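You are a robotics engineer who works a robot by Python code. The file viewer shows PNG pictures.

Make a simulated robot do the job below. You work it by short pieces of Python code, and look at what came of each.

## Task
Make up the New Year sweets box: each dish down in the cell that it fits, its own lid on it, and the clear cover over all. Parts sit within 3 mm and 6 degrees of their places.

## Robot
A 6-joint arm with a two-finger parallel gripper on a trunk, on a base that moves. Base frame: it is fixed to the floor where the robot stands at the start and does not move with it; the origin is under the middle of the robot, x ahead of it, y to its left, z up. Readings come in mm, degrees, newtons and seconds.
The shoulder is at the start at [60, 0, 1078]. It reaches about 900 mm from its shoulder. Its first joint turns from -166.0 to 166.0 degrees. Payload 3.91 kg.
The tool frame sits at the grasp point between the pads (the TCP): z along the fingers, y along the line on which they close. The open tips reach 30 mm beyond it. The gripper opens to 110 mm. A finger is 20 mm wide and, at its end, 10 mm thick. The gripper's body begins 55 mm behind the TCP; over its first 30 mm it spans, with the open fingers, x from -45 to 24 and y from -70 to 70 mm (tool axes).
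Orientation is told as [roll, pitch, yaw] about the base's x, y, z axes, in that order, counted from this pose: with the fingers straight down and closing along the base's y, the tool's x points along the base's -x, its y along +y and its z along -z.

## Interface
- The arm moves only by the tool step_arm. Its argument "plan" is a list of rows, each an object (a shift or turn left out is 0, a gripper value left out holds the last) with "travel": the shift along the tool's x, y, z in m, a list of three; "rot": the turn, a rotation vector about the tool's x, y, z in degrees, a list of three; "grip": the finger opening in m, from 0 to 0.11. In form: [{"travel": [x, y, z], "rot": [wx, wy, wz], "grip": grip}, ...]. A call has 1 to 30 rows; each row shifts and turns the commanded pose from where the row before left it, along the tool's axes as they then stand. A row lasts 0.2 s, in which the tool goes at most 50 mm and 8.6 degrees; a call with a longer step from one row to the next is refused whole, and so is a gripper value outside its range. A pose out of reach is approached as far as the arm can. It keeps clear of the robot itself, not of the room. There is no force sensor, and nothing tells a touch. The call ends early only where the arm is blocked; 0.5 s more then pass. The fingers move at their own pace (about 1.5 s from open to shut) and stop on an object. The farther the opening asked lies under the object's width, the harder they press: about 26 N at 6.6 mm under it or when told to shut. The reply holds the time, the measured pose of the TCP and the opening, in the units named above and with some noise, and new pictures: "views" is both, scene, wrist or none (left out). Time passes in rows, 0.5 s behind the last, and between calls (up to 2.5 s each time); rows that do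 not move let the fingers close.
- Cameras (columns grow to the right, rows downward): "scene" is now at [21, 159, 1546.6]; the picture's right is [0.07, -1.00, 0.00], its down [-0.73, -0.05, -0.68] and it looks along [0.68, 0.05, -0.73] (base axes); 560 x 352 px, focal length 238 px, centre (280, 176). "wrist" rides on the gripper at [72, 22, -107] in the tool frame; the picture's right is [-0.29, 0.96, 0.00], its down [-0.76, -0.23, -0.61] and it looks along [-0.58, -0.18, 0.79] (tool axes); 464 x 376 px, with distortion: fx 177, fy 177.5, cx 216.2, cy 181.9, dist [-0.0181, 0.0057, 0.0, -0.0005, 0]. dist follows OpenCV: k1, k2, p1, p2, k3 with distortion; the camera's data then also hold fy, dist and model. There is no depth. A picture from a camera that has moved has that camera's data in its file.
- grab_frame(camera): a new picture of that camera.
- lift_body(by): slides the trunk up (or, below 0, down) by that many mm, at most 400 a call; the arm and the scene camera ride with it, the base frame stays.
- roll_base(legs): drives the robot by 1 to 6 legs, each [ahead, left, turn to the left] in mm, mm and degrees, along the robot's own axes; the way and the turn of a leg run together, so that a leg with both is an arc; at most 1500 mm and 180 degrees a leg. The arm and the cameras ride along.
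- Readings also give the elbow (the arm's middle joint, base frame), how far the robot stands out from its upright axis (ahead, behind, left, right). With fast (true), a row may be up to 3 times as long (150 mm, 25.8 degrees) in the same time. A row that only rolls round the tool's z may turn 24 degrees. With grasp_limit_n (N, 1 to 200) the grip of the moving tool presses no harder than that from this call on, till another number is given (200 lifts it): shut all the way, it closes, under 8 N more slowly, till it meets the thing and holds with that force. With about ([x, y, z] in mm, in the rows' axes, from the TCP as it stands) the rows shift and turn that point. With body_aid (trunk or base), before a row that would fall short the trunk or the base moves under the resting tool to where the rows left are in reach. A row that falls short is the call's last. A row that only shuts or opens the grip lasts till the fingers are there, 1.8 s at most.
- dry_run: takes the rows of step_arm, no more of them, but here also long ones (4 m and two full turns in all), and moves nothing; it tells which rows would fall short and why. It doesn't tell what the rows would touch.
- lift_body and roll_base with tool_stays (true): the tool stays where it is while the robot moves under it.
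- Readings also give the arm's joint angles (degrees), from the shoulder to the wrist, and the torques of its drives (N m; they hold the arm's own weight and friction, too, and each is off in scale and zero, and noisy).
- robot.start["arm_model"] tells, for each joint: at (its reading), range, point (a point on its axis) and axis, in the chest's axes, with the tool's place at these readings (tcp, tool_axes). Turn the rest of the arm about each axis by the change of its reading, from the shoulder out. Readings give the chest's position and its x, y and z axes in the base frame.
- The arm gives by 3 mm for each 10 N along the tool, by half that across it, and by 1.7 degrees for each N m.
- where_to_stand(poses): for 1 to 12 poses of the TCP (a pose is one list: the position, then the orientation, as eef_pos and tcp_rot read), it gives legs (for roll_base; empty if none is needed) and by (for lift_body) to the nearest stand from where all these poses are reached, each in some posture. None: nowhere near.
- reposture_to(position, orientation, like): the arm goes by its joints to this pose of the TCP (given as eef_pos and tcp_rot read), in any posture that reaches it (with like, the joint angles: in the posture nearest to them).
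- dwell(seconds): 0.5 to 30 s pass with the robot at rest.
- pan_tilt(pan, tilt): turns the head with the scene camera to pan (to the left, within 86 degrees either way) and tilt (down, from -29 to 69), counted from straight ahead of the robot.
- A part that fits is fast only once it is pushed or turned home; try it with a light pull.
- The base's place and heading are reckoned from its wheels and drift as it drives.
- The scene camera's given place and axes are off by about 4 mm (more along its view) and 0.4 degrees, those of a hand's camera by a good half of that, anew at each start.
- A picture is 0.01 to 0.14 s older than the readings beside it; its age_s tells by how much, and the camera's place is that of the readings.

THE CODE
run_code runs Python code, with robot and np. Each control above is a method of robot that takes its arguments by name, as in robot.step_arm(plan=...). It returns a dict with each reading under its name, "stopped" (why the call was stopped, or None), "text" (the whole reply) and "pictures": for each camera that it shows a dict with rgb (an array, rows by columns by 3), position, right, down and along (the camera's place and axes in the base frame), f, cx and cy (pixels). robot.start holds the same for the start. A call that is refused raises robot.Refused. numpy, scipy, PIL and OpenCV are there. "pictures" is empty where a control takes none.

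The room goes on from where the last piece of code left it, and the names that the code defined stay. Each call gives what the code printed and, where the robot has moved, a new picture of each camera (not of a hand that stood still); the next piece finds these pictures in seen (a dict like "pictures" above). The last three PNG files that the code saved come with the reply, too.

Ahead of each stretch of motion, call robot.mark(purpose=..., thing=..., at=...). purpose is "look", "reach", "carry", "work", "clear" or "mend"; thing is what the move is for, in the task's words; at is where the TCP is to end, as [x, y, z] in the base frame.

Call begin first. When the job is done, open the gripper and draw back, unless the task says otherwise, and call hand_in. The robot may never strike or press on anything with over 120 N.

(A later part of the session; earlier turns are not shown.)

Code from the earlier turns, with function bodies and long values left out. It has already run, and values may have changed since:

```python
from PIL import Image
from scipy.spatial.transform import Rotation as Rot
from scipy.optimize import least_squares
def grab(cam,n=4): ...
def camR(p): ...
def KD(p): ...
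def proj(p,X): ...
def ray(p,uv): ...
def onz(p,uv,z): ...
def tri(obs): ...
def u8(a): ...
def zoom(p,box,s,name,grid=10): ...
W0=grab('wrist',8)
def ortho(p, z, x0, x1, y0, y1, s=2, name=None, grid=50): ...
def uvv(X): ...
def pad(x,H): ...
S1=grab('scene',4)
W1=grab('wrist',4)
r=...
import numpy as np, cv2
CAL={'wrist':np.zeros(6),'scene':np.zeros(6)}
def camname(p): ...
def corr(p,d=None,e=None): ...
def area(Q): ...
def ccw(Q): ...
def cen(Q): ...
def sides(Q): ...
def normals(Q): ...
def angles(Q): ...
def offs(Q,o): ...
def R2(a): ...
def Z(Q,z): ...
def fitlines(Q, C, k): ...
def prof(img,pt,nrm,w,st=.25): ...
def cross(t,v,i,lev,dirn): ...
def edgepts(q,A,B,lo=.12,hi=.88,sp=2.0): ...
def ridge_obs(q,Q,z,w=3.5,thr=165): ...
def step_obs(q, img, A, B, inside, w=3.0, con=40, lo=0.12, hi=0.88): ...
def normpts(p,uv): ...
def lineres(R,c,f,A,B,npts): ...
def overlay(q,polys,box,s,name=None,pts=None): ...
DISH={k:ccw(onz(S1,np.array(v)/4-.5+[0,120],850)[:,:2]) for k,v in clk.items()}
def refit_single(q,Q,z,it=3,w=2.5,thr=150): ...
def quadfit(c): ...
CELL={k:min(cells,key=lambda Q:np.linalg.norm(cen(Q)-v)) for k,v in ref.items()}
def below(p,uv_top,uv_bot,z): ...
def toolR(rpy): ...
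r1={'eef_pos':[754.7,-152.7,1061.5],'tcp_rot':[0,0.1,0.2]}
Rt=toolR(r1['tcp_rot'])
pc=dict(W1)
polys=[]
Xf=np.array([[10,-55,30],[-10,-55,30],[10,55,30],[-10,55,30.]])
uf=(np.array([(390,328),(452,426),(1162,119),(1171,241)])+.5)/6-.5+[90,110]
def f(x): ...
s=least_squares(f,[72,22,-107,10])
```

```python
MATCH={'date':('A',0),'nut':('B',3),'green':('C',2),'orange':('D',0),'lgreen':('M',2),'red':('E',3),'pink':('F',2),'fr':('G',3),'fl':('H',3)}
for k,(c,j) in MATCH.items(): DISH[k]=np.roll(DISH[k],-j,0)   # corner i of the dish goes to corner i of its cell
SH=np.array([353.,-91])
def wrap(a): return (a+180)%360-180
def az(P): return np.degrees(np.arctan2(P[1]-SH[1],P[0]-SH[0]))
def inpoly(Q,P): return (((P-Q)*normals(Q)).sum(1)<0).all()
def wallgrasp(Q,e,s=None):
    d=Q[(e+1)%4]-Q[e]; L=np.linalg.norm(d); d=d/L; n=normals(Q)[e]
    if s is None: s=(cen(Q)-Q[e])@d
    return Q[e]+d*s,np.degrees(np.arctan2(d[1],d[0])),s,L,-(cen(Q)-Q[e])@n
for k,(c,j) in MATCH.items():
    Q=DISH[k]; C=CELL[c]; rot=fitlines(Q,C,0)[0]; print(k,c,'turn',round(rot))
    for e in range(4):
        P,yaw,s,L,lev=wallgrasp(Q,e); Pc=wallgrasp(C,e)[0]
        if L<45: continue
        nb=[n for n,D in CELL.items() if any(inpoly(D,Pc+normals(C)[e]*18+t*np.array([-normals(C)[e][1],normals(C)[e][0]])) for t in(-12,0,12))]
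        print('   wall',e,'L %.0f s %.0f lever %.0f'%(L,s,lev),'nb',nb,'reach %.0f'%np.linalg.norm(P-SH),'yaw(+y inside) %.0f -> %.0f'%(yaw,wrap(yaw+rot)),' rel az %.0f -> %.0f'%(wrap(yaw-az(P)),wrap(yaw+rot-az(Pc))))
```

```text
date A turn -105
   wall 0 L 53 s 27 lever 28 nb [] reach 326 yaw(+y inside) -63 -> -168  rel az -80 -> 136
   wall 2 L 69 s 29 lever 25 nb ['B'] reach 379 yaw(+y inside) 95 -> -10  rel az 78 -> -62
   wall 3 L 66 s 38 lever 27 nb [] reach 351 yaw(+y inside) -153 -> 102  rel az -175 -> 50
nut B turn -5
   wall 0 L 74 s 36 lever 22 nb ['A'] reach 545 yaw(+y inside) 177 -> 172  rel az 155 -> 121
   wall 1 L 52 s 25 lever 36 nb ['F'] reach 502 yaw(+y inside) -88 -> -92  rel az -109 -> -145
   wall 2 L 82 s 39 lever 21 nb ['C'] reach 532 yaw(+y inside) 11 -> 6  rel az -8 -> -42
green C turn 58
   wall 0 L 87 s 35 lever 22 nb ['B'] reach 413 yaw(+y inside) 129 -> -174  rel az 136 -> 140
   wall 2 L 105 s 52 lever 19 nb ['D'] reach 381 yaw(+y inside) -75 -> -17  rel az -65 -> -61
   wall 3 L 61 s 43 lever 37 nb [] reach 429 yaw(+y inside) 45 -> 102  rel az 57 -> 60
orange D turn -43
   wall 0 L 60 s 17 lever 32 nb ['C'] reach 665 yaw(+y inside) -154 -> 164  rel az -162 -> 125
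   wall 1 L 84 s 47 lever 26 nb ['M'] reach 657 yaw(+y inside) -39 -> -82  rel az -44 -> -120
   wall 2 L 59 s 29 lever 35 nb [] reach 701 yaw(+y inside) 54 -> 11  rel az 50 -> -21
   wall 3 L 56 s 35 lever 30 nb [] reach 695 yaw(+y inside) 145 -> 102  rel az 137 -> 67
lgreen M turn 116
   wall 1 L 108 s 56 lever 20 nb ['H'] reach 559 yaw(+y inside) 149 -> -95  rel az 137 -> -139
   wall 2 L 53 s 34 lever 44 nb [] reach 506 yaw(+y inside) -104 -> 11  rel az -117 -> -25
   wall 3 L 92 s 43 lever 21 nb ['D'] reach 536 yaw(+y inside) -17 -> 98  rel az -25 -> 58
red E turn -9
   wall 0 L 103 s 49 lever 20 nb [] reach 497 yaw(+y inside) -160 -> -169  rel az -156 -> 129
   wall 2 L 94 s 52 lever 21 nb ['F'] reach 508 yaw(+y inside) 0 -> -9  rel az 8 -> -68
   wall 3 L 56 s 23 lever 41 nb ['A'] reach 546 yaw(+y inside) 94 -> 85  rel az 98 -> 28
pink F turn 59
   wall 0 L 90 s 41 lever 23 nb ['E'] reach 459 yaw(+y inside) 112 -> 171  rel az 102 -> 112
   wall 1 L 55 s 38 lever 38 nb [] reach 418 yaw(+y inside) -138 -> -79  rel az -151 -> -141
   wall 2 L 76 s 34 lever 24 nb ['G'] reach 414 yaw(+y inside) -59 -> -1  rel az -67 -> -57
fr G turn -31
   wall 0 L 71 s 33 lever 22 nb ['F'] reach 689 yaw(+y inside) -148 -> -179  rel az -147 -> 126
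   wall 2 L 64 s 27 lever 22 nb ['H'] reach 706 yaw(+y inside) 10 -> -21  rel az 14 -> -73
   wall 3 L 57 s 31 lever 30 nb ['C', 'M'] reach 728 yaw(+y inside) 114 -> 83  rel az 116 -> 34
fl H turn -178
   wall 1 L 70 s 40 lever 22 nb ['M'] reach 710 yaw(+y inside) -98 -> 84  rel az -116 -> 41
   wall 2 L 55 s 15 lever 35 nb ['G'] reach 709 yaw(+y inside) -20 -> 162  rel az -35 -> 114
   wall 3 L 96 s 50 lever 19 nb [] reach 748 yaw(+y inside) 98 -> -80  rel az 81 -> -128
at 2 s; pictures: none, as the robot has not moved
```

```python
import time
src2=r'''
from scipy.spatial.transform import Slerp
LOG=[]   # (eef_pos,Rt,cam pos,camR)
def logr(r,p): LOG.append((np.array(r['eef_pos']),toolR(r['tcp_rot']),p['position'].copy(),camR(p)))
def mount():
    t=np.mean([Rt.T@(c-e) for e,Rt,c,Rc in LOG],0); R=Rot.from_matrix([Rt.T@Rc for e,Rt,c,Rc in LOG]).mean().as_matrix(); return t,R
def toolpose(p):
    t,R=mount(); Rt=camR(p)@R.T; return p['position']-Rt@t,Rt
def ori(yaw,lean=0): return toolR([0,0,yaw])@Rot.from_euler('y',lean,degrees=True).as_matrix()
def yawof(R): return np.degrees(np.arctan2(-R[0,1],R[1,1]))
def Rz(a): return Rot.from_euler('z',a,degrees=True).as_matrix()
BODY=np.array([(0,376),(0,360),(66,280),(84,237),(103,226),(350,179),(367,175),(387,191),(393,232),(464,305),(464,376)])
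def addmask(p,gap):
    P,Rt=toolpose(p); q=corr(p); m=np.zeros(p['rgb'].shape[:2],np.uint8); cv2.fillPoly(m,[BODY],1)
    for s in(1,-1):
        for (z0,z1,t,w) in[(30,8,10,10),(10,-50,22,12)]:
            X=np.array([[x,s*(gap/2+y),z] for x in(-w,w) for y in(0,t) for z in(z0,z1)])@Rt.T+P
            cv2.fillConvexPoly(m,cv2.convexHull(np.round(proj(q,X)).astype(np.int32)),1)
    p['mask']=cv2.dilate(m,np.ones((7,7),np.uint8)); p['gap']=gap
def look(n=2):
    p=grab('wrist',n); del p['all']; addmask(p,ST['gap']); p['rgb']=p['rgb'].astype(np.float32); return p
ST={}
def path(P0,way,rad=35):
    pts=[np.array(P0,float)]+[np.array(w,float) for w in way]; out=[pts[0]]
    for i in range(1,len(pts)-1):
        a,b,c=pts[i-1],pts[i],pts[i+1]; la=np.linalg.norm(b-a); lc=np.linalg.norm(c-b)
        if min(la,lc)<1e-3: continue
        rr=rad[i-1] if np.ndim(rad) else rad
        A=b+(a-b)/la*min(rr,la*(.5 if i>1 else .9)); C=b+(c-b)/lc*min(rr*2,lc*(.5 if i<len(pts)-2 else .9))
        for t in np.linspace(0,1,10): out.append((1-t)**2*A+2*t*(1-t)*b+t*t*C)
    out.append(pts[-1]); out=np.array(out); s=np.r_[0,np.cumsum(np.linalg.norm(np.diff(out,axis=0),axis=1))]
    return out,s
def plan(P0,R0,way,R1,grip=None,dyaw=None,vmax=46,rad=35,rot0=0,rot1=0,g0=0,nmin=2):
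    # rot0/rot1: path length at start/end without turning; g0: path length before the grip changes
    pts,s=path(P0,way,rad); L=max(s[-1],1e-6)
    if dyaw is None: dyaw=wrap(yawof(R1)-yawof(R0))
    rest=Rot.from_matrix((Rz(dyaw)@R0).T@R1).as_rotvec()
    ss=np.linspace(0,L,1200); w=np.clip((ss-rot0)/max(L-rot0-rot1,1e-6),0,1); w=.5*w+.5*w*w*(3-2*w)
    ang=np.hypot(abs(dyaw),np.degrees(np.linalg.norm(rest)))+ (0.3*np.degrees(np.linalg.norm(rest)))
    dt=np.maximum(np.diff(ss)/vmax,np.diff(w)*ang/8.0); T=np.r_[0,np.cumsum(dt)]
    ta=min(1.6,T[-1]); n=max(nmin,int(np.ceil(T[-1]+ta))); tt=np.linspace(0,1,2001); fa=min(.5,ta/n)
    v=np.minimum(1,np.minimum(tt,1-tt)/fa); c=np.r_[0,np.cumsum((v[1:]+v[:-1])/2)]; c/=c[-1]
    sk=np.interp(np.interp(np.arange(1,n+1)/n,tt,c)*T[-1],T,ss); rows=[]; Pp,Rp=np.array(P0,float),R0
    for x in sk:
        P=np.array([np.interp(x,s,pts[:,i]) for i in range(3)]); ww=np.interp(x,ss,w); R=Rz(dyaw*ww)@R0@Rot.from_rotvec(rest*ww).as_matrix()
        row={'travel':(Rp.T@(P-Pp)/1000).tolist(),'rot':np.degrees(Rot.from_matrix(Rp.T@R).as_rotvec()).tolist()}
        if grip is not None and x>=g0: row['grip']=grip/1000
        rows.append(row); Pp,Rp=P,R
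    return rows
def run(rows,**kw):
    for i in range(0,len(rows),30):
        last=i+30>=len(rows)
        r=robot.step_arm(plan=rows[i:i+30],**({'views':'wrist'} if last else {}),**kw)
        if r['stopped']: print('STOPPED',r['text']); break
    ST['r']=r; ST['gap']=r['finger_gap']
    p=look(); logr(r,p); ST['p']=p; ST['P'],ST['R']=toolpose(p)
    return r
def go(way,R1=None,dry=False,pre=[],**kw):
    P0,R0=ST['P'],ST['R']
    if R1 is None: R1=R0
    rows=pre+plan(P0,R0,way,R1,**kw)
    if dry: print(len(rows),robot.dry_run(plan=rows[:30])['text']); return
    r=run(rows)
    print('rows',len(rows),'t',r['t'],'tcp',ST['P'].round(1),'err',(ST['P']-way[-1]).round(1),np.degrees(Rot.from_matrix(ST['R']@R1.T).as_rotvec()).round(2),'gap',r['finger_gap'],'j',r['joint angles'])
    return r
'''
exec(src2)
logr(robot.start,W0); logr(r1,W1)
ST.update(gap=109.8); ST['P'],ST['R']=toolpose(W1); addmask(W1,109.8)
P,yaw,s,L,lev=wallgrasp(DISH['red'],2,58); print(P,yaw)
tgt=np.r_[P,850+30+30]
robot.mark(purpose='reach',thing='dish of red seeds',at=[*P.round(1).tolist(),870])
go([np.r_[P,960],tgt],ori(yaw),grip=14)
W2=ST['p']; print(mount()[0],[ (Rt.T@(c-e)).round(1) for e,Rt,c,Rc in LOG])
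overlay(corr(W2),[(Z(Q,850),(0,255,255)) for Q in DISH.values()],(0,0,464,240),3,'a.png');
```

```text
[ 862.46909865 -160.99136835] 0.19682933286138007
rows 6 t 4.4 tcp [ 860.8 -161.7  911. ] err [-1.7 -0.7  1. ] [-0.01 -0.17  0.07] gap 13.9 j [8.1, 49.5, 0.0, 76.2, 0.1, 54.1, -8.2]
[  69.89384711   22.59418895 -105.84817056] [array([  69.7,   22.3, -105.7]), array([  68.5,   23. , -105.9]), array([  71.4,   22.5, -105.9])]
at 4 s; pictures: scene, wrist, a.png
```

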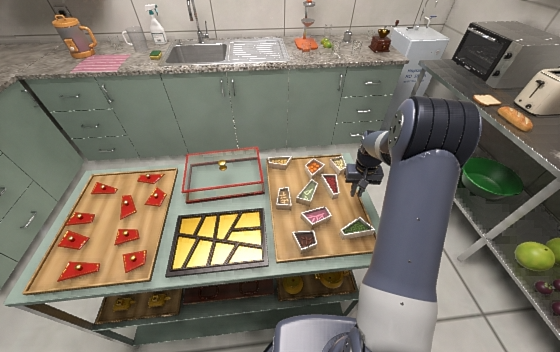

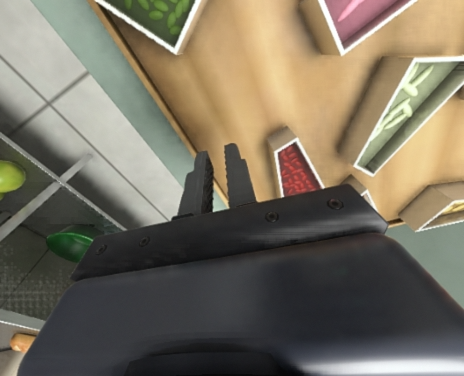

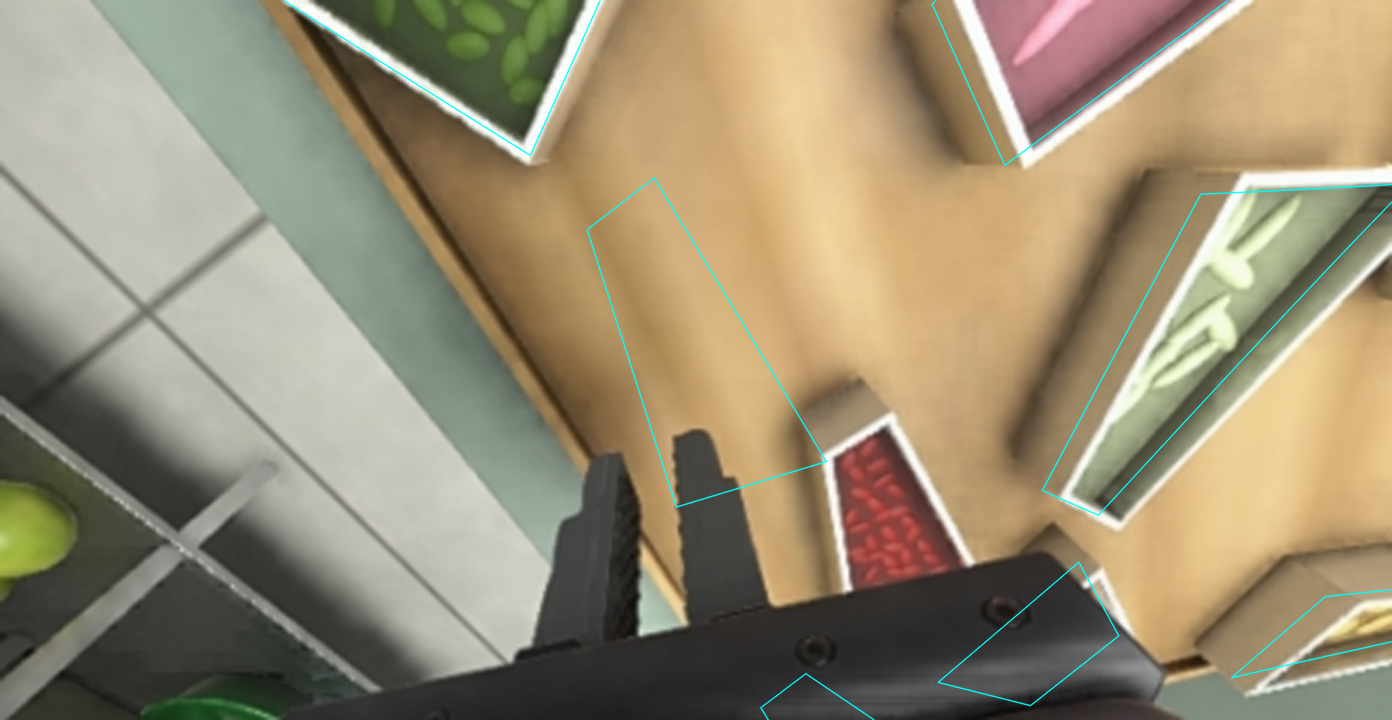

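```python
S2=grab('scene',4)
a=overlay(S1,[],(160,140,390,280),4); b=overlay(S2,[(Z(Q,850),(0,255,255)) for Q in DISH.values()]+[(Z(Q,828),(0,0,255)) for Q in CELL.values()],(160,140,390,280),4)
d=u8(np.abs(S2['rgb']-S1['rgb'])*3)
Image.fromarray(np.hstack([b,cv2.resize(d,(891,560))])).save('a.png')
zoom(S2,(290,150,360,210),14,'b.png',5); print(S2['position'],S1['position'],S2['along'],S1['along'])
```

```text
[ 313.6   68.  1546.6] [ 313.2   68.  1546.6] [ 0.6762  0.0512 -0.7349] [ 0.6765  0.0512 -0.7347]
at 4 s; pictures: a.png, b.png
```

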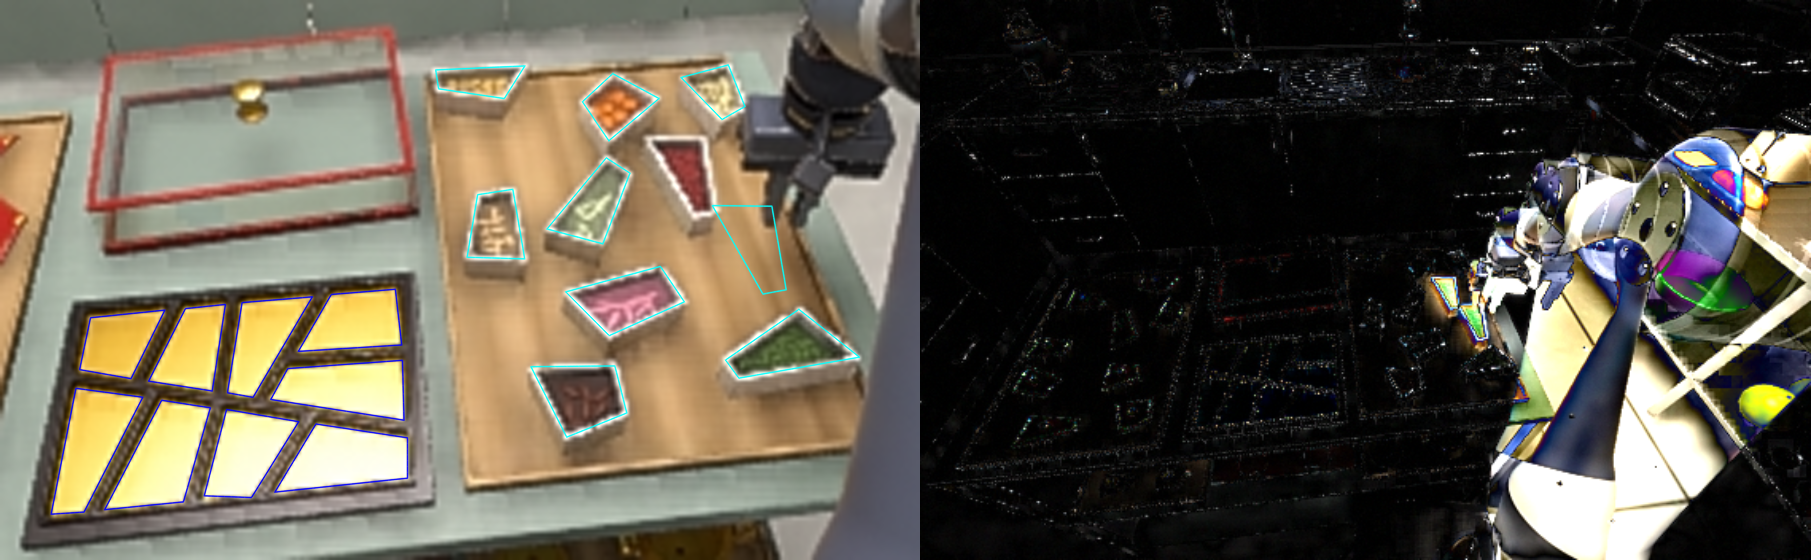

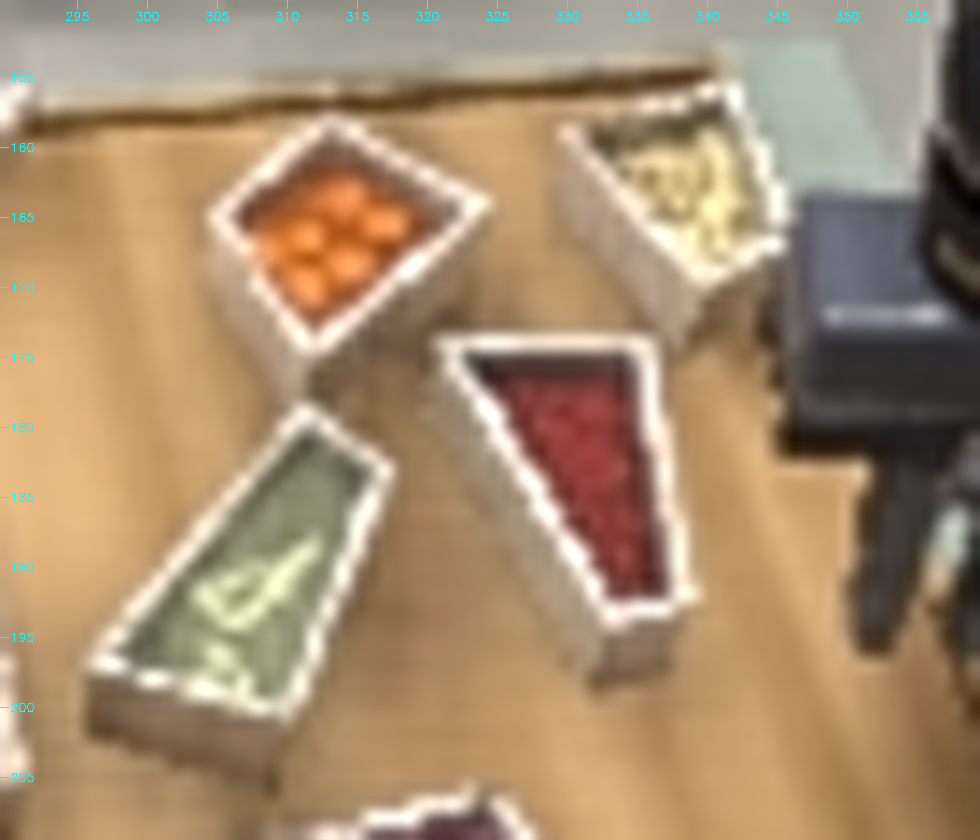

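```python
src3=r'''
from scipy.sparse import lil_matrix
PAR={'zrim':852.,'zf':826.,'zt':836.}
VIEWS=[]  # dict(p, dishes=[names], cells=[names])
TC={'t':np.array([72.36,20.36,-102.25])}
def fingerfit():
    q=corr({k:v for k,v in W1.items() if k!='e'}); Rt=camR(W1)@mount()[1].T; pc=dict(q); pc['right'],pc['down'],pc['along']=(Rt.T@camR(q)).T
    def f(x):
        pc['position']=x[:3]; X=Xf.copy(); X[:,0]*=x[3]/10; return (proj(pc,X)-uf).ravel()
    s=least_squares(f,[72,22,-107,10]); TC['t']=s.x[:3]; return s.x
def toolpose(p):
    Rt=camR(p)@mount()[1].T; return corr({k:v for k,v in p.items() if k!='e'})['position']-Rt@TC['t'],Rt
def yellow(p): a=p['rgb']; return (a[...,0]+a[...,1])/2-0.6*np.clip(a[...,2],0,110)
def hidden(c,X,occ):
    # is the line from camera c to X cut by a prism (Q,z0,z1)?
    for Q,z0,z1 in occ:
        za,zb=max(z0,X[2]+.5),min(z1,c[2])
        if za>=zb: continue
        P=X[None,:2]+(c-X)[None,:2]*((np.linspace(za,zb,12)-X[2])/(c[2]-X[2]))[:,None]
        n=normals(Q)
        if ((P@n.T-(n*Q).sum(1))<4).all(1).any(): return True
    return False
def cell_obs(q,C,w=3.,occ=[]):
    img=yellow(q); n=normals(C); out=[]
    for e in range(4):
        top=(q['position'][:2]-C[e])@n[e]>0; z=PAR['zt'] if top else PAR['zf']
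        A,B=Z(C[[e,(e+1)%4]],z)
        o=step_obs(q,img,A,B,np.r_[(A+B)[:2]/2-n[e]*300,z],w,35,.15,.85)
        for u in o:
            X=onz(q,u,z)[0]
            if hidden(q['position'],X,occ): continue
            if not top:
                Xt=X+(q['position']-X)*(PAR['zt']-z)/(q['position'][2]-z)
                if (np.delete(((Xt[:2]-C)*n).sum(1),e)>-2).any(): continue
            out.append((e,*u,top))
    return np.array(out).reshape(-1,4)
def collect(v,w):
    q=corr(v['p']); v['obs']={}; sc=camname(v['p'])=='scene'
    for k in v['dishes']:
        o=ridge_obs(q,DISH[k],PAR['zrim'],min(w,1.5) if sc else w,150)
        if len(o)>2: v['obs']['d',k]=(o[:,0].astype(int),normpts(q,o[:,1:3]),o[:,1:3])
    for k in v['cells']:
        o=cell_obs(q,CELL[k],min(w,1.5) if sc else w,v.get('occ',[]))
        if len(o)>2: v['obs']['c',k]=(o[:,0].astype(int),normpts(q,o[:,1:3]),o[:,1:3],o[:,3]>0)
def BA(ws=(3,),new=None,verbose=True):
    for w in ws:
        for v in (VIEWS if new is None else VIEWS[-new:]): collect(v,w)
        keys=sorted({k for v in VIEWS for k in v['obs']}); ix={k:15+8*i for i,k in enumerate(keys)}; v0=15+8*len(keys)
        x0=np.r_[CAL['wrist'],CAL['scene'],PAR['zrim'],PAR['zf'],PAR['zt'],np.concatenate([(DISH if t=='d' else CELL)[k].ravel() for t,k in keys]),np.concatenate([v['p'].get('e',np.zeros(6)) for v in VIEWS])]
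        mu=x0.copy(); mu[:12]=0; mu[v0:]=0; mu[13:15]=[826,836]
        sg=np.r_[[2.5]*3,[.3]*3,[4]*3,[.45]*3,30,8,8,np.full(v0-15,8.),np.tile([.25,.25,.25,.04,.04,.04],len(VIEWS))]
        Rs=[camR(v['p']) for v in VIEWS]
        def f(x,pat=None):
            res=[]
            for i,v in enumerate(VIEWS):
                p=v['p']; sc=camname(p)=='scene'; d=x[6*sc:6*sc+6]+x[v0+6*i:v0+6*i+6]
                R=Rs[i]@Rot.from_rotvec(np.radians(d[3:])).as_matrix(); c=p['position']+Rs[i]@d[:3]
                for k,o in v['obs'].items():
                    Q=x[ix[k]:ix[k]+8].reshape(4,2); e=o[0]
                    z=np.full(len(e),x[12]) if k[0]=='d' else np.where(o[3],x[14],x[13])
                    rr=lineres(R,c,p['f'],np.c_[Q[e],z],np.c_[Q[(e+1)%4],z],o[1])
                    if pat is not None: pat.append((len(rr),[*range(6*sc,6*sc+6),12,13,14,*range(ix[k],ix[k]+8),*range(v0+6*i,v0+6*i+6)],i,k,rr))
                    rr=np.sign(rr)*np.sqrt(np.log1p((rr/.45)**2))*.45
                    res.append(rr/((1.5 if k[0]=='c' else .6) if sc else .55))
            return np.concatenate(res+[(x-mu)/sg])
        pat=[]; n=len(f(x0,pat)); J=lil_matrix((n,len(x0)),dtype=int); a=0
        for m,cols,*_ in pat: J[a:a+m,cols]=1; a+=m
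        for i in range(len(x0)): J[a+i,i]=1
        from scipy.optimize._numdiff import approx_derivative,group_columns
        J=J.tocsr(); g=group_columns(J); x=x0.copy(); lam=1e-4; fx=f(x)
        for it in range(25):
            Jm=approx_derivative(f,x,method='2-point',abs_step=1e-4,f0=fx,sparsity=(J,g)); H=(Jm.T@Jm).toarray(); b=Jm.T@fx
            for _ in range(8):
                dx=-np.linalg.solve(H+lam*np.diag(np.diag(H))*1e-2,b); fn=f(x+dx)
                if fn@fn<fx@fx: lam/=3; break
                lam*=8
            else: break
            x=x+dx; done=fx@fx-fn@fn<.02; fx=fn
            if done: break
        CAL['wrist'],CAL['scene']=x[:6],x[6:12]; PAR['zrim'],PAR['zf'],PAR['zt']=x[12:15]
        for k in keys: (DISH if k[0]=='d' else CELL)[k[1]]=x[ix[k]:ix[k]+8].reshape(4,2)
        for i,v in enumerate(VIEWS): v['p']['e']=x[v0+6*i:v0+6*i+6]
    sd=np.sqrt(np.diag(np.linalg.inv(H))); pat=[]; f(x,pat); ff=fingerfit(); ST['P'],ST['R']=toolpose(ST['p'])
    if verbose:
        print('wrist',x[:6].round(2),'sd',sd[:6].round(2),'z',x[12:15].round(1),sd[12:15].round(1),'cam in tool',ff.round(1))
        for i,v in list(enumerate(VIEWS))[-4:]:
            rr=np.concatenate([q[4] for q in pat if q[2]==i]+[[0]]); print(' view',i,camname(v['p']),len(rr),'mad %.2f'%np.median(abs(rr)),'out',int((abs(rr)>1).sum()),v['p']['e'].round(2))
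def show(v,box=(0,0,464,240),s=2.5,name='a.png',extra=[]):
    pts=np.vstack([o[2] for o in v['obs'].values()]) if v.get('obs') else None
    return overlay(corr(v['p']),[(Z(DISH[k],PAR['zrim']),(0,255,255)) for k in v['dishes']]+[(Z(CELL[k],PAR['zf']),(255,0,0)) for k in v['cells']]+[(Z(CELL[k],PAR['zt']),(0,255,0)) for k in v['cells']]+extra,box,s,name,pts)
'''
exec(src3)
DISH['red0']=DISH['red'].copy()
DISH['red']=DISH['red0']+(onz(S2,[(321.3,174),(336,174),(338.6,192.2),(333,193.6)],850)[:,:2].mean(0)-DISH['red0'].mean(0))
rest=[k for k in MATCH if k!='red']
VIEWS[:]=[dict(p=S1,dishes=rest+['red0'],cells=list(CELL)),dict(p=W1,dishes=['green','pink','nut','date','lgreen','red0'],cells=[])]
t0=time.time(); BA((5,3))
VIEWS+=[dict(p=S2,dishes=[k for k in MATCH if k!='fr'],cells=list(CELL)),dict(p=W2,dishes=['green','pink','lgreen','red','fl'],cells=[])]
BA((7,4,3)); print(time.time()-t0, CAL['scene'].round(2))
Image.fromarray(np.vstack([show(VIEWS[1],name=None),show(VIEWS[3],name=None)])).save('a.png')
print(DISH['red'].round(1),ST['P'])
```

```text
wrist [-0.99 -1.11  0.27  0.09  0.   -0.  ] sd [1.56 1.83 2.   0.24 0.22 0.22] z [857.5 832.2 833.1] [2.8 4.  4.4] cam in tool [  72.3   20.  -102.4    9.2]
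 view 0 scene 416 mad 0.08 out 1 [-0.01 -0.   -0.01  0.    0.   -0.  ]
 view 1 wrist 265 mad 0.05 out 0 [-0.01 -0.01  0.    0.    0.   -0.  ]
wrist [ 0.72 -0.07 -0.08  0.35 -0.11  0.08] sd [1.19 1.56 1.88 0.13 0.11 0.19] z [860.8 830.6 834.3] [2.3 3.8 4.1] cam in tool [  71.6   20.1 -102.7    9.2]
 view 0 scene 427 mad 0.09 out 0 [-0.01  0.   -0.   -0.   -0.   -0.  ]
 view 1 wrist 265 mad 0.06 out 0 [-0.2  -0.21 -0.09  0.03 -0.02 -0.03]
 view 2 scene 410 mad 0.08 out 0 [ 0.   -0.01  0.01  0.    0.   -0.  ]
 view 3 wrist 219 mad 0.06 out 1 [ 0.21  0.21  0.09 -0.02  0.01  0.03]
6.425696611404419 [-2.7  -2.42  3.76  0.09  0.22 -0.23]
[[ 974.3  -46.6]
 [ 877.8  -86. ]
 [ 885.8 -106.2]
 [ 978.6 -102.6]] [ 862.59431745 -158.43141073  914.09732742]
at 4 s; pictures: a.png
```

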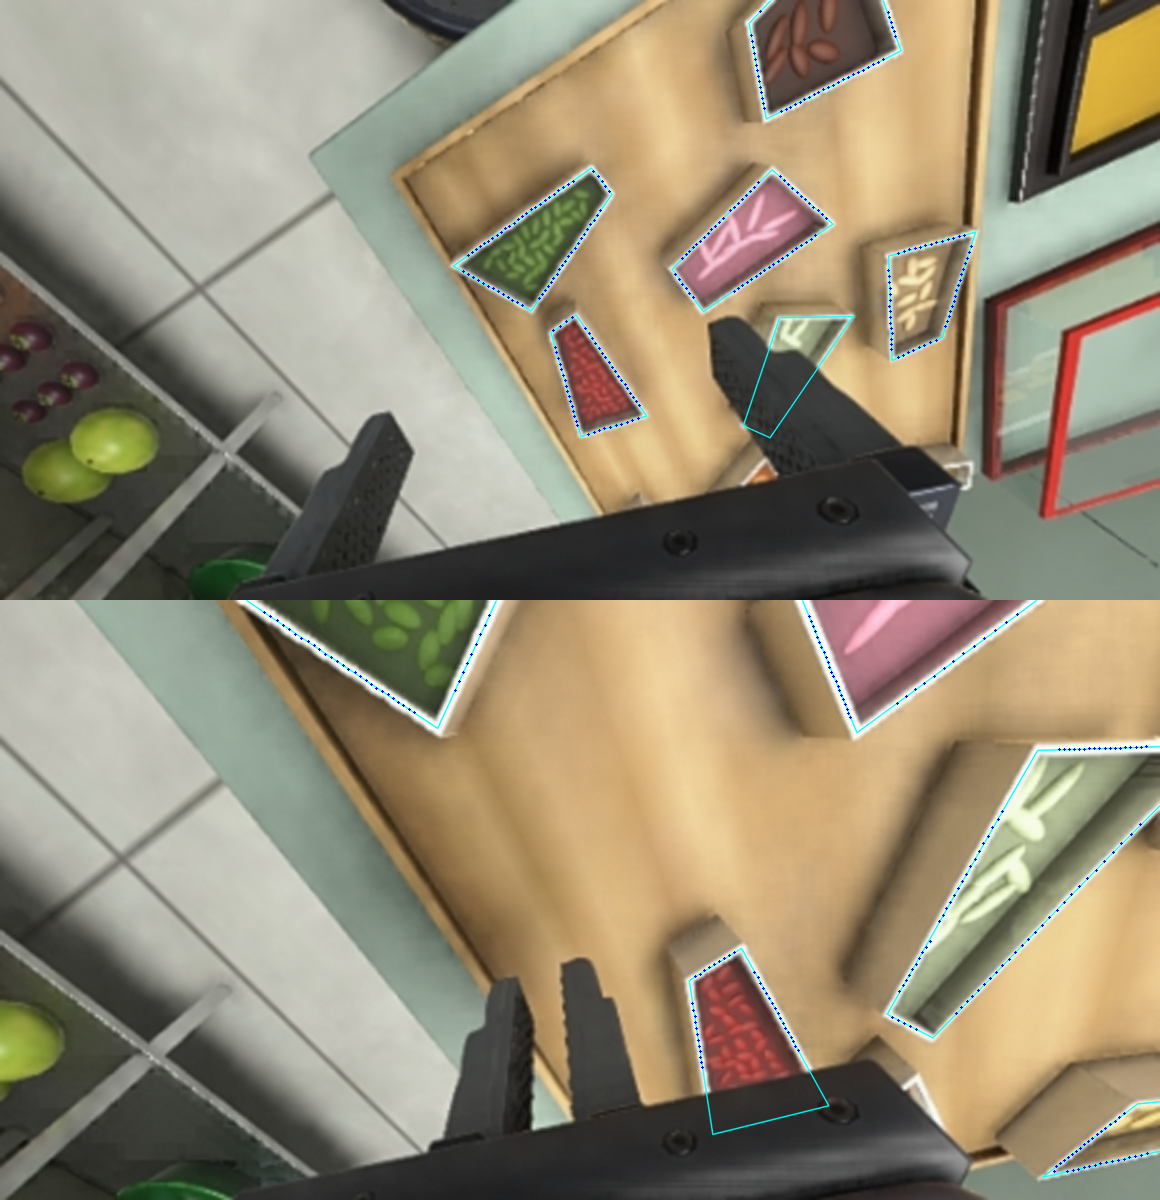

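```python
P,yaw,s,L,lev=wallgrasp(DISH['red'],2,57); print(P,yaw)
robot.mark(purpose='reach',thing='dish of red seeds',at=[*P.round(1).tolist(),881])
go([np.r_[P,PAR['zrim']+30+15]],ori(yaw))
ontray=list(MATCH)
VIEWS.append(dict(p=ST['p'],dishes=['red','lgreen','orange','fl','nut','pink'],cells=[]))
BA((5,3),new=1)
P,yaw,s,L,lev=wallgrasp(DISH['red'],2,57); print(P,yaw,ST['P'],yawof(ST['R']),mount()[0])
def tips(gap=None):
    g=ST['gap'] if gap is None else gap
    return [(np.array([[-10,s*g/2,30],[10,s*g/2,30],[10,s*(g/2+10),30],[-10,s*(g/2+10),30]])@ST['R'].T+ST['P'],(255,255,0)) for s in(1,-1)]
show(VIEWS[-1],extra=tips());
```

```text
[ 942.79608561 -103.95433199] 2.2322878852633212
rows 4 t 5.6 tcp [ 941.8 -103.8  904.5] err [-1.   0.2 -1.2] [-0.16  0.23 -0.29] gap 13.9 j [1.7, 60.3, 0.0, 56.1, -0.1, 63.8, -3.5]
wrist [ 0.79  0.03 -0.98  0.39 -0.17 -0.03] sd [1.12 1.5  1.87 0.12 0.09 0.15] z [861.9 828.3 833.5] [2.2 3.6 4. ] cam in tool [  71.3   20.4 -102.8    9.2]
 view 1 wrist 265 mad 0.06 out 0 [-0.2  -0.21 -0.03  0.03 -0.02 -0.02]
 view 2 scene 410 mad 0.08 out 1 [ 0.   -0.01  0.02  0.    0.   -0.  ]
 view 3 wrist 219 mad 0.06 out 1 [ 0.09  0.    0.09 -0.01 -0.    0.02]
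 view 4 wrist 199 mad 0.06 out 0 [ 0.12  0.2  -0.07 -0.01  0.02  0.  ]
[ 941.35390153 -104.16297469] 2.1261657307433937 [ 941.09198184 -103.89156404  905.23828517] 1.947290665637032 [  70.28111717   22.28111187 -105.71434741]
at 6 s; pictures: scene, wrist, a.png
```

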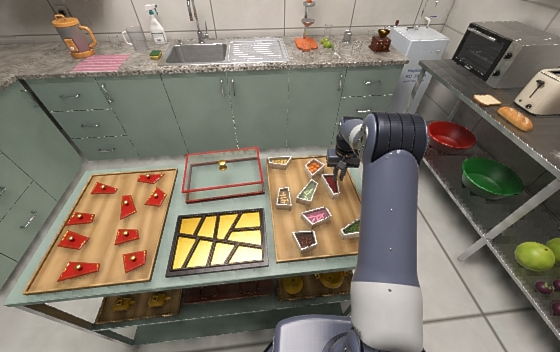

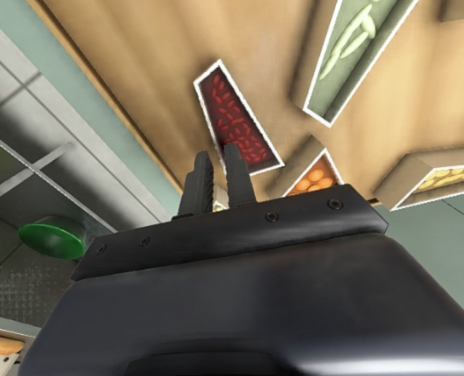

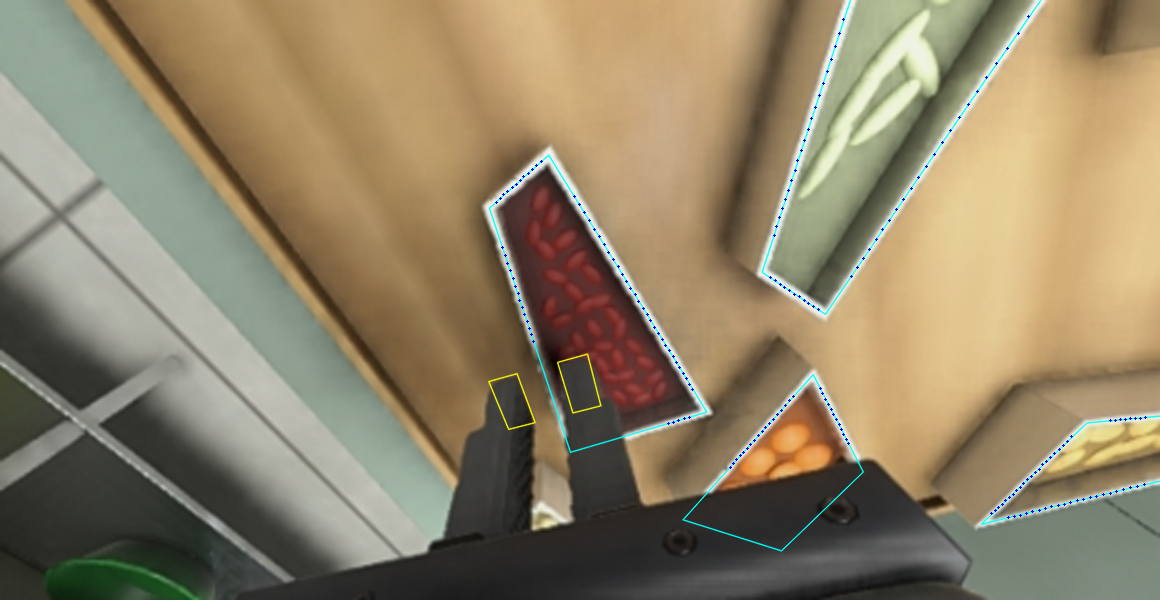

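```python
q=corr(ST['p']); o=ridge_obs(q,DISH['red'],PAR['zrim'])
for e in range(4):
    oo=o[o[:,0]==e]; 
    if len(oo)==0: continue
    d=np.diff(proj(q,Z(DISH['red'][[e,(e+1)%4]],PAR['zrim'])),axis=0)[0]; d/=np.linalg.norm(d); n=np.array([d[1],-d[0]])
    w=(onz(q,oo[:,1:3]+n*oo[:,3:]/2,PAR['zrim'])-onz(q,oo[:,1:3]-n*oo[:,3:]/2,PAR['zrim']))[:,:2]@normals(DISH['red'])[e]; print(e,np.median(abs(w)).round(2))
def grasp(P,R,grip=0,nmin=2):
    rows=plan(ST['P'],ST['R'],[P],R,vmax=20,nmin=nmin)+[{'travel':[0,0,0]},{'grip':grip/1000}]
    r=run(rows); print('t',r['t'],'tcp',ST['P'].round(1),'err',(ST['P']-P).round(1),'gap',r['finger_gap'],r['joint torques']); return r
grasp(np.r_[P,PAR['zrim']+20],ori(yaw))
overlay(corr(ST['p']),[(Z(DISH[k],PAR['zrim']),(0,255,255)) for k in ['red','lgreen','orange']]+tips(),(120,20,400,230),3,'a.png');
```

```text
0 2.89
1 2.79
2 2.84
3 3.46
t 6.9 tcp [ 942.1 -104.1  882.7] err [0.8 0.1 0.8] gap 2.6 [0.38, -23.54, -0.29, -6.39, -0.04, 0.1, -0.03]
at 7 s; pictures: scene, wrist, a.png
```

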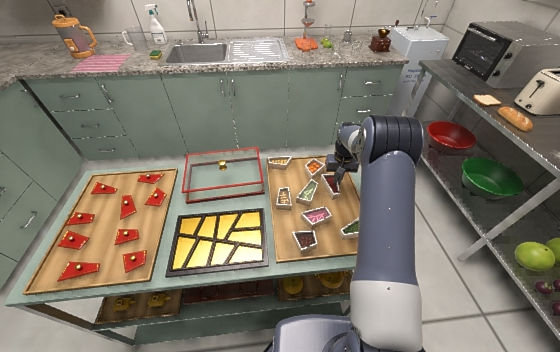

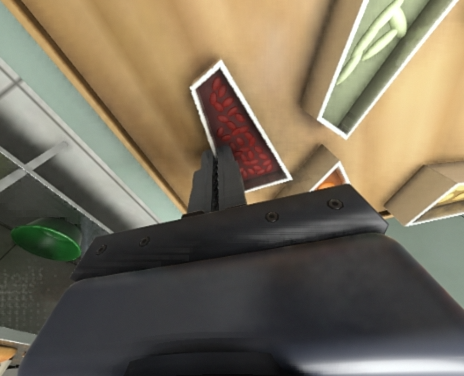

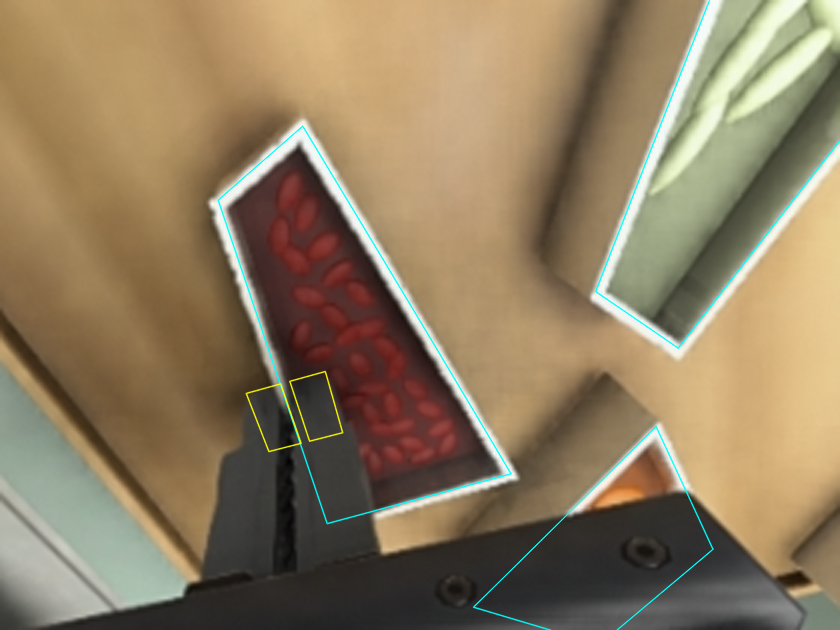

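```python
src4=r'''
HOLD={}
def take(k):
    HOLD.clear(); HOLD['k']=k; HOLD['X0']=(Z(DISH[k],PAR['zrim'])-ST['P'])@ST['R']; HOLD['X']=HOLD['X0'].copy(); HOLD['R0']=ST['R'].copy(); HOLD['x']=np.zeros(6)
def fithold(ws=(5,3)):
    p=ST['p']; P,Rt=toolpose(p); q=corr({k:v for k,v in p.items() if k!='e'}); R=camR(q); c0=np.array([0,0,25.])
    def model(x): return (HOLD['X0']-c0)@Rot.from_rotvec(np.radians(x[3:])).as_matrix().T+c0+x[:3]
    x=HOLD['x']
    for w in ws:
        o=ridge_obs(q,model(x)@Rt.T+P,0,w,150); N=normpts(q,o[:,1:3]); e=o[:,0].astype(int)
        def f(x):
            X=model(x)@Rt.T+P; return np.r_[lineres(R,q['position'],q['f'],X[e],X[(e+1)%4],N)/.5,x/[1.5,1.5,.7,3,3,3]*.7]
        s=least_squares(f,x,loss='soft_l1',f_scale=.7); x=s.x
    HOLD['x']=x; HOLD['X']=model(x); HOLD['pts']=o[:,1:3]
    print('in hand',x.round(2),'n',np.bincount(e,minlength=4),'mad %.2f'%np.median(abs(s.fun[:-6]*.5)))
def heldworld(): return HOLD['X']@ST['R'].T+ST['P']
def placepose(C,zrim,level=True):
    # tool pose that puts the held rim level over quad C at height zrim
    X=HOLD['X']; n=np.linalg.svd(X-X.mean(0))[2][2]; R=HOLD['R0']; n=R@n; n*=np.sign(n[2])
    if level:
        ax=np.cross(n,[0,0,1]); R=Rot.from_rotvec(ax).as_matrix()@R
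    Y=X@R.T; a,t,off,rms,g=fitlines(Y[:,:2],C,0)
    return np.r_[t,zrim-Y[:,2].mean()],Rz(a)@R,g
def heldocc():
    X=heldworld(); return [(ccw(offs(X[:,:2],1.5)),X[:,2].min()-31,X[:,2].max()+1)]
'''
exec(src4)
VIEWS.append(dict(p=ST['p'],dishes=['lgreen','orange','fl'],cells=[])); BA((3,),new=1)
take('red'); fithold(); ontray.remove('red')
Pp,Rp,g=placepose(CELL['E'],860); print(Pp,yawof(Rp),g.round(1))
robot.mark(purpose='carry',thing='dish of red seeds',at=Pp.round(1).tolist())
go([np.r_[ST['P'][:2],965],np.r_[Pp[:2],965],np.r_[Pp[:2],945]],Rp,rot0=40)
fithold()
VIEWS.append(dict(p=ST['p'],dishes=[],cells=list(CELL),occ=heldocc())); BA((6,3),new=1)
show(VIEWS[-1],extra=[(heldworld(),(255,0,255))],s=3);
```

```text
wrist [ 0.06 -0.38 -1.55  0.32 -0.14  0.01] sd [1.11 1.5  1.86 0.12 0.08 0.15] z [862.3 828.  833.6] [2.2 3.6 4. ] cam in tool [  71.5   20.3 -102.7    9.2]
 view 2 scene 410 mad 0.09 out 1 [ 0.   -0.01  0.02  0.    0.   -0.  ]
 view 3 wrist 219 mad 0.06 out 1 [ 0.21  0.16  0.1  -0.01 -0.    0.03]
 view 4 wrist 199 mad 0.06 out 0 [ 0.27  0.46 -0.1  -0.02  0.03  0.02]
 view 5 wrist 102 mad 0.06 out 0 [-0.29 -0.41  0.02  0.01 -0.   -0.03]
in hand [-0.52 -0.31 -0.59  0.29 -0.01 -0.17] n [30 14 12 11] mad 0.07
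[637.37696221 377.87422996 880.11987948] -8.501780327388998 [2.7 4.5 2.7 4.1 3.3 2.9 3.1 3.1]
rows 16 t 10.6 tcp [636.9 378.7 946.8] err [-0.5  0.8  1.8] [ 0.2   0.05 -0.05] gap 2.4 j [-58.2, 50.3, 0.0, 67.6, 0.1, 61.4, 66.9]
in hand [-0.74 -0.33 -0.5   1.7  -1.58 -0.4 ] n [30 14  2 11] mad 0.10
wrist [ 0.97  0.07 -0.57  0.27 -0.08 -0.18] sd [0.95 1.47 1.76 0.11 0.08 0.09] z [861.5 830.  836.8] [2.1 2.3 2.4] cam in tool [  71.6   20.3 -102.7    9.2]
 view 3 wrist 219 mad 0.06 out 1 [ 0.13  0.2   0.12 -0.01 -0.01  0.04]
 view 4 wrist 199 mad 0.06 out 0 [ 0.38  0.42 -0.09 -0.02  0.03  0.02]
 view 5 wrist 102 mad 0.06 out 0 [-0.24 -0.43  0.01  0.01 -0.   -0.03]
 view 6 wrist 230 mad 0.04 out 0 [ 0.03  0.07  0.03 -0.01  0.01 -0.  ]
at 11 s; pictures: scene, wrist, a.png
```

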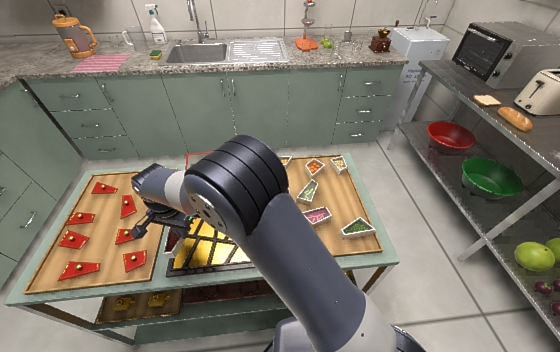

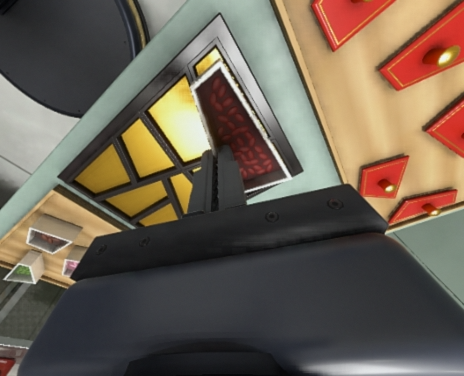

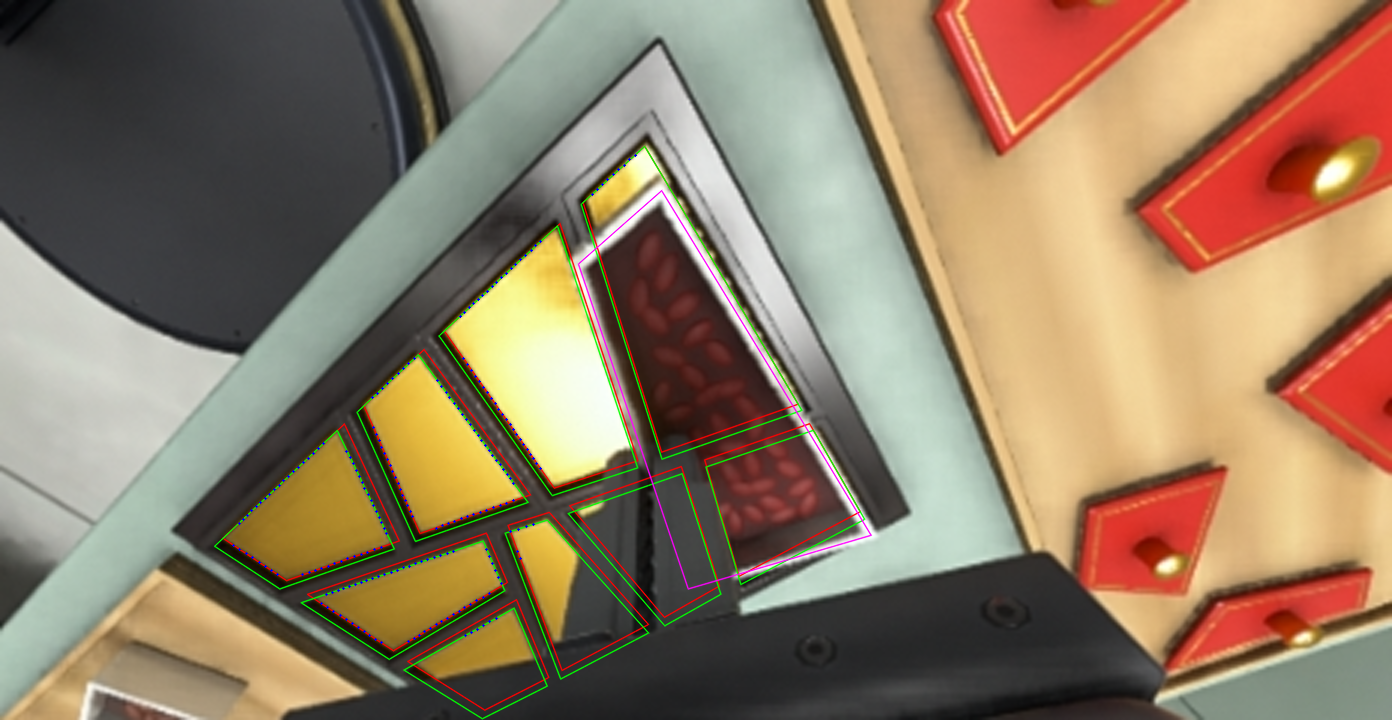

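```python
Pp,Rp,g=placepose(CELL['E'],PAR['zf']+30); print(Pp,yawof(Rp),g.round(1))
go([Pp+[0,0,18]],Rp,vmax=30)
fithold()
VIEWS.append(dict(p=ST['p'],dishes=[],cells=list(CELL),occ=heldocc())); BA((5,3),new=1)
Pp,Rp,g=placepose(CELL['E'],PAR['zf']+30); print(Pp,yawof(Rp),g.round(1),ST['P'],yawof(ST['R']))
show(VIEWS[-1],extra=[(heldworld(),(255,0,255))],s=3);
```

```text
[635.2529145  375.77342754 880.23010555] -8.644595642258508 [3.  3.8 3.  4.3 3.4 3.9 3.2 3.2]
rows 4 t 12.4 tcp [637.8 375.8 898.5] err [2.6 0.  0.3] [-0.12 -0.08  0.12] gap 2.4 j [-57.6, 54.2, 0.0, 70.2, 2.1, 54.6, 65.1]
in hand [-0.83 -0.44 -0.54  1.2  -0.99 -0.8 ] n [30 14 10 11] mad 0.10
wrist [ 0.07 -1.    0.2   0.24 -0.07 -0.04] sd [0.92 1.44 1.73 0.1  0.08 0.08] z [860.4 829.3 838. ] [2.1 2.2 2.2] cam in tool [  71.7   20.2 -102.6    9.2]
 view 4 wrist 199 mad 0.06 out 0 [ 0.34  0.48 -0.13 -0.03  0.03  0.03]
 view 5 wrist 102 mad 0.06 out 0 [-0.22 -0.38  0.02  0.01 -0.   -0.02]
 view 6 wrist 230 mad 0.06 out 0 [ 0.35  0.57  0.21 -0.07  0.04 -0.02]
 view 7 wrist 232 mad 0.05 out 1 [-0.36 -0.52 -0.17  0.05 -0.03  0.02]
[635.32285231 376.26874788 879.44559859] -9.191310444799036 [3.5 3.9 3.5 4.5 3.8 4.1 3.7 3.4] [637.19199758 375.22428262 897.30362951] -8.52593405793212
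at 12 s; pictures: scene, wrist, a.png
```

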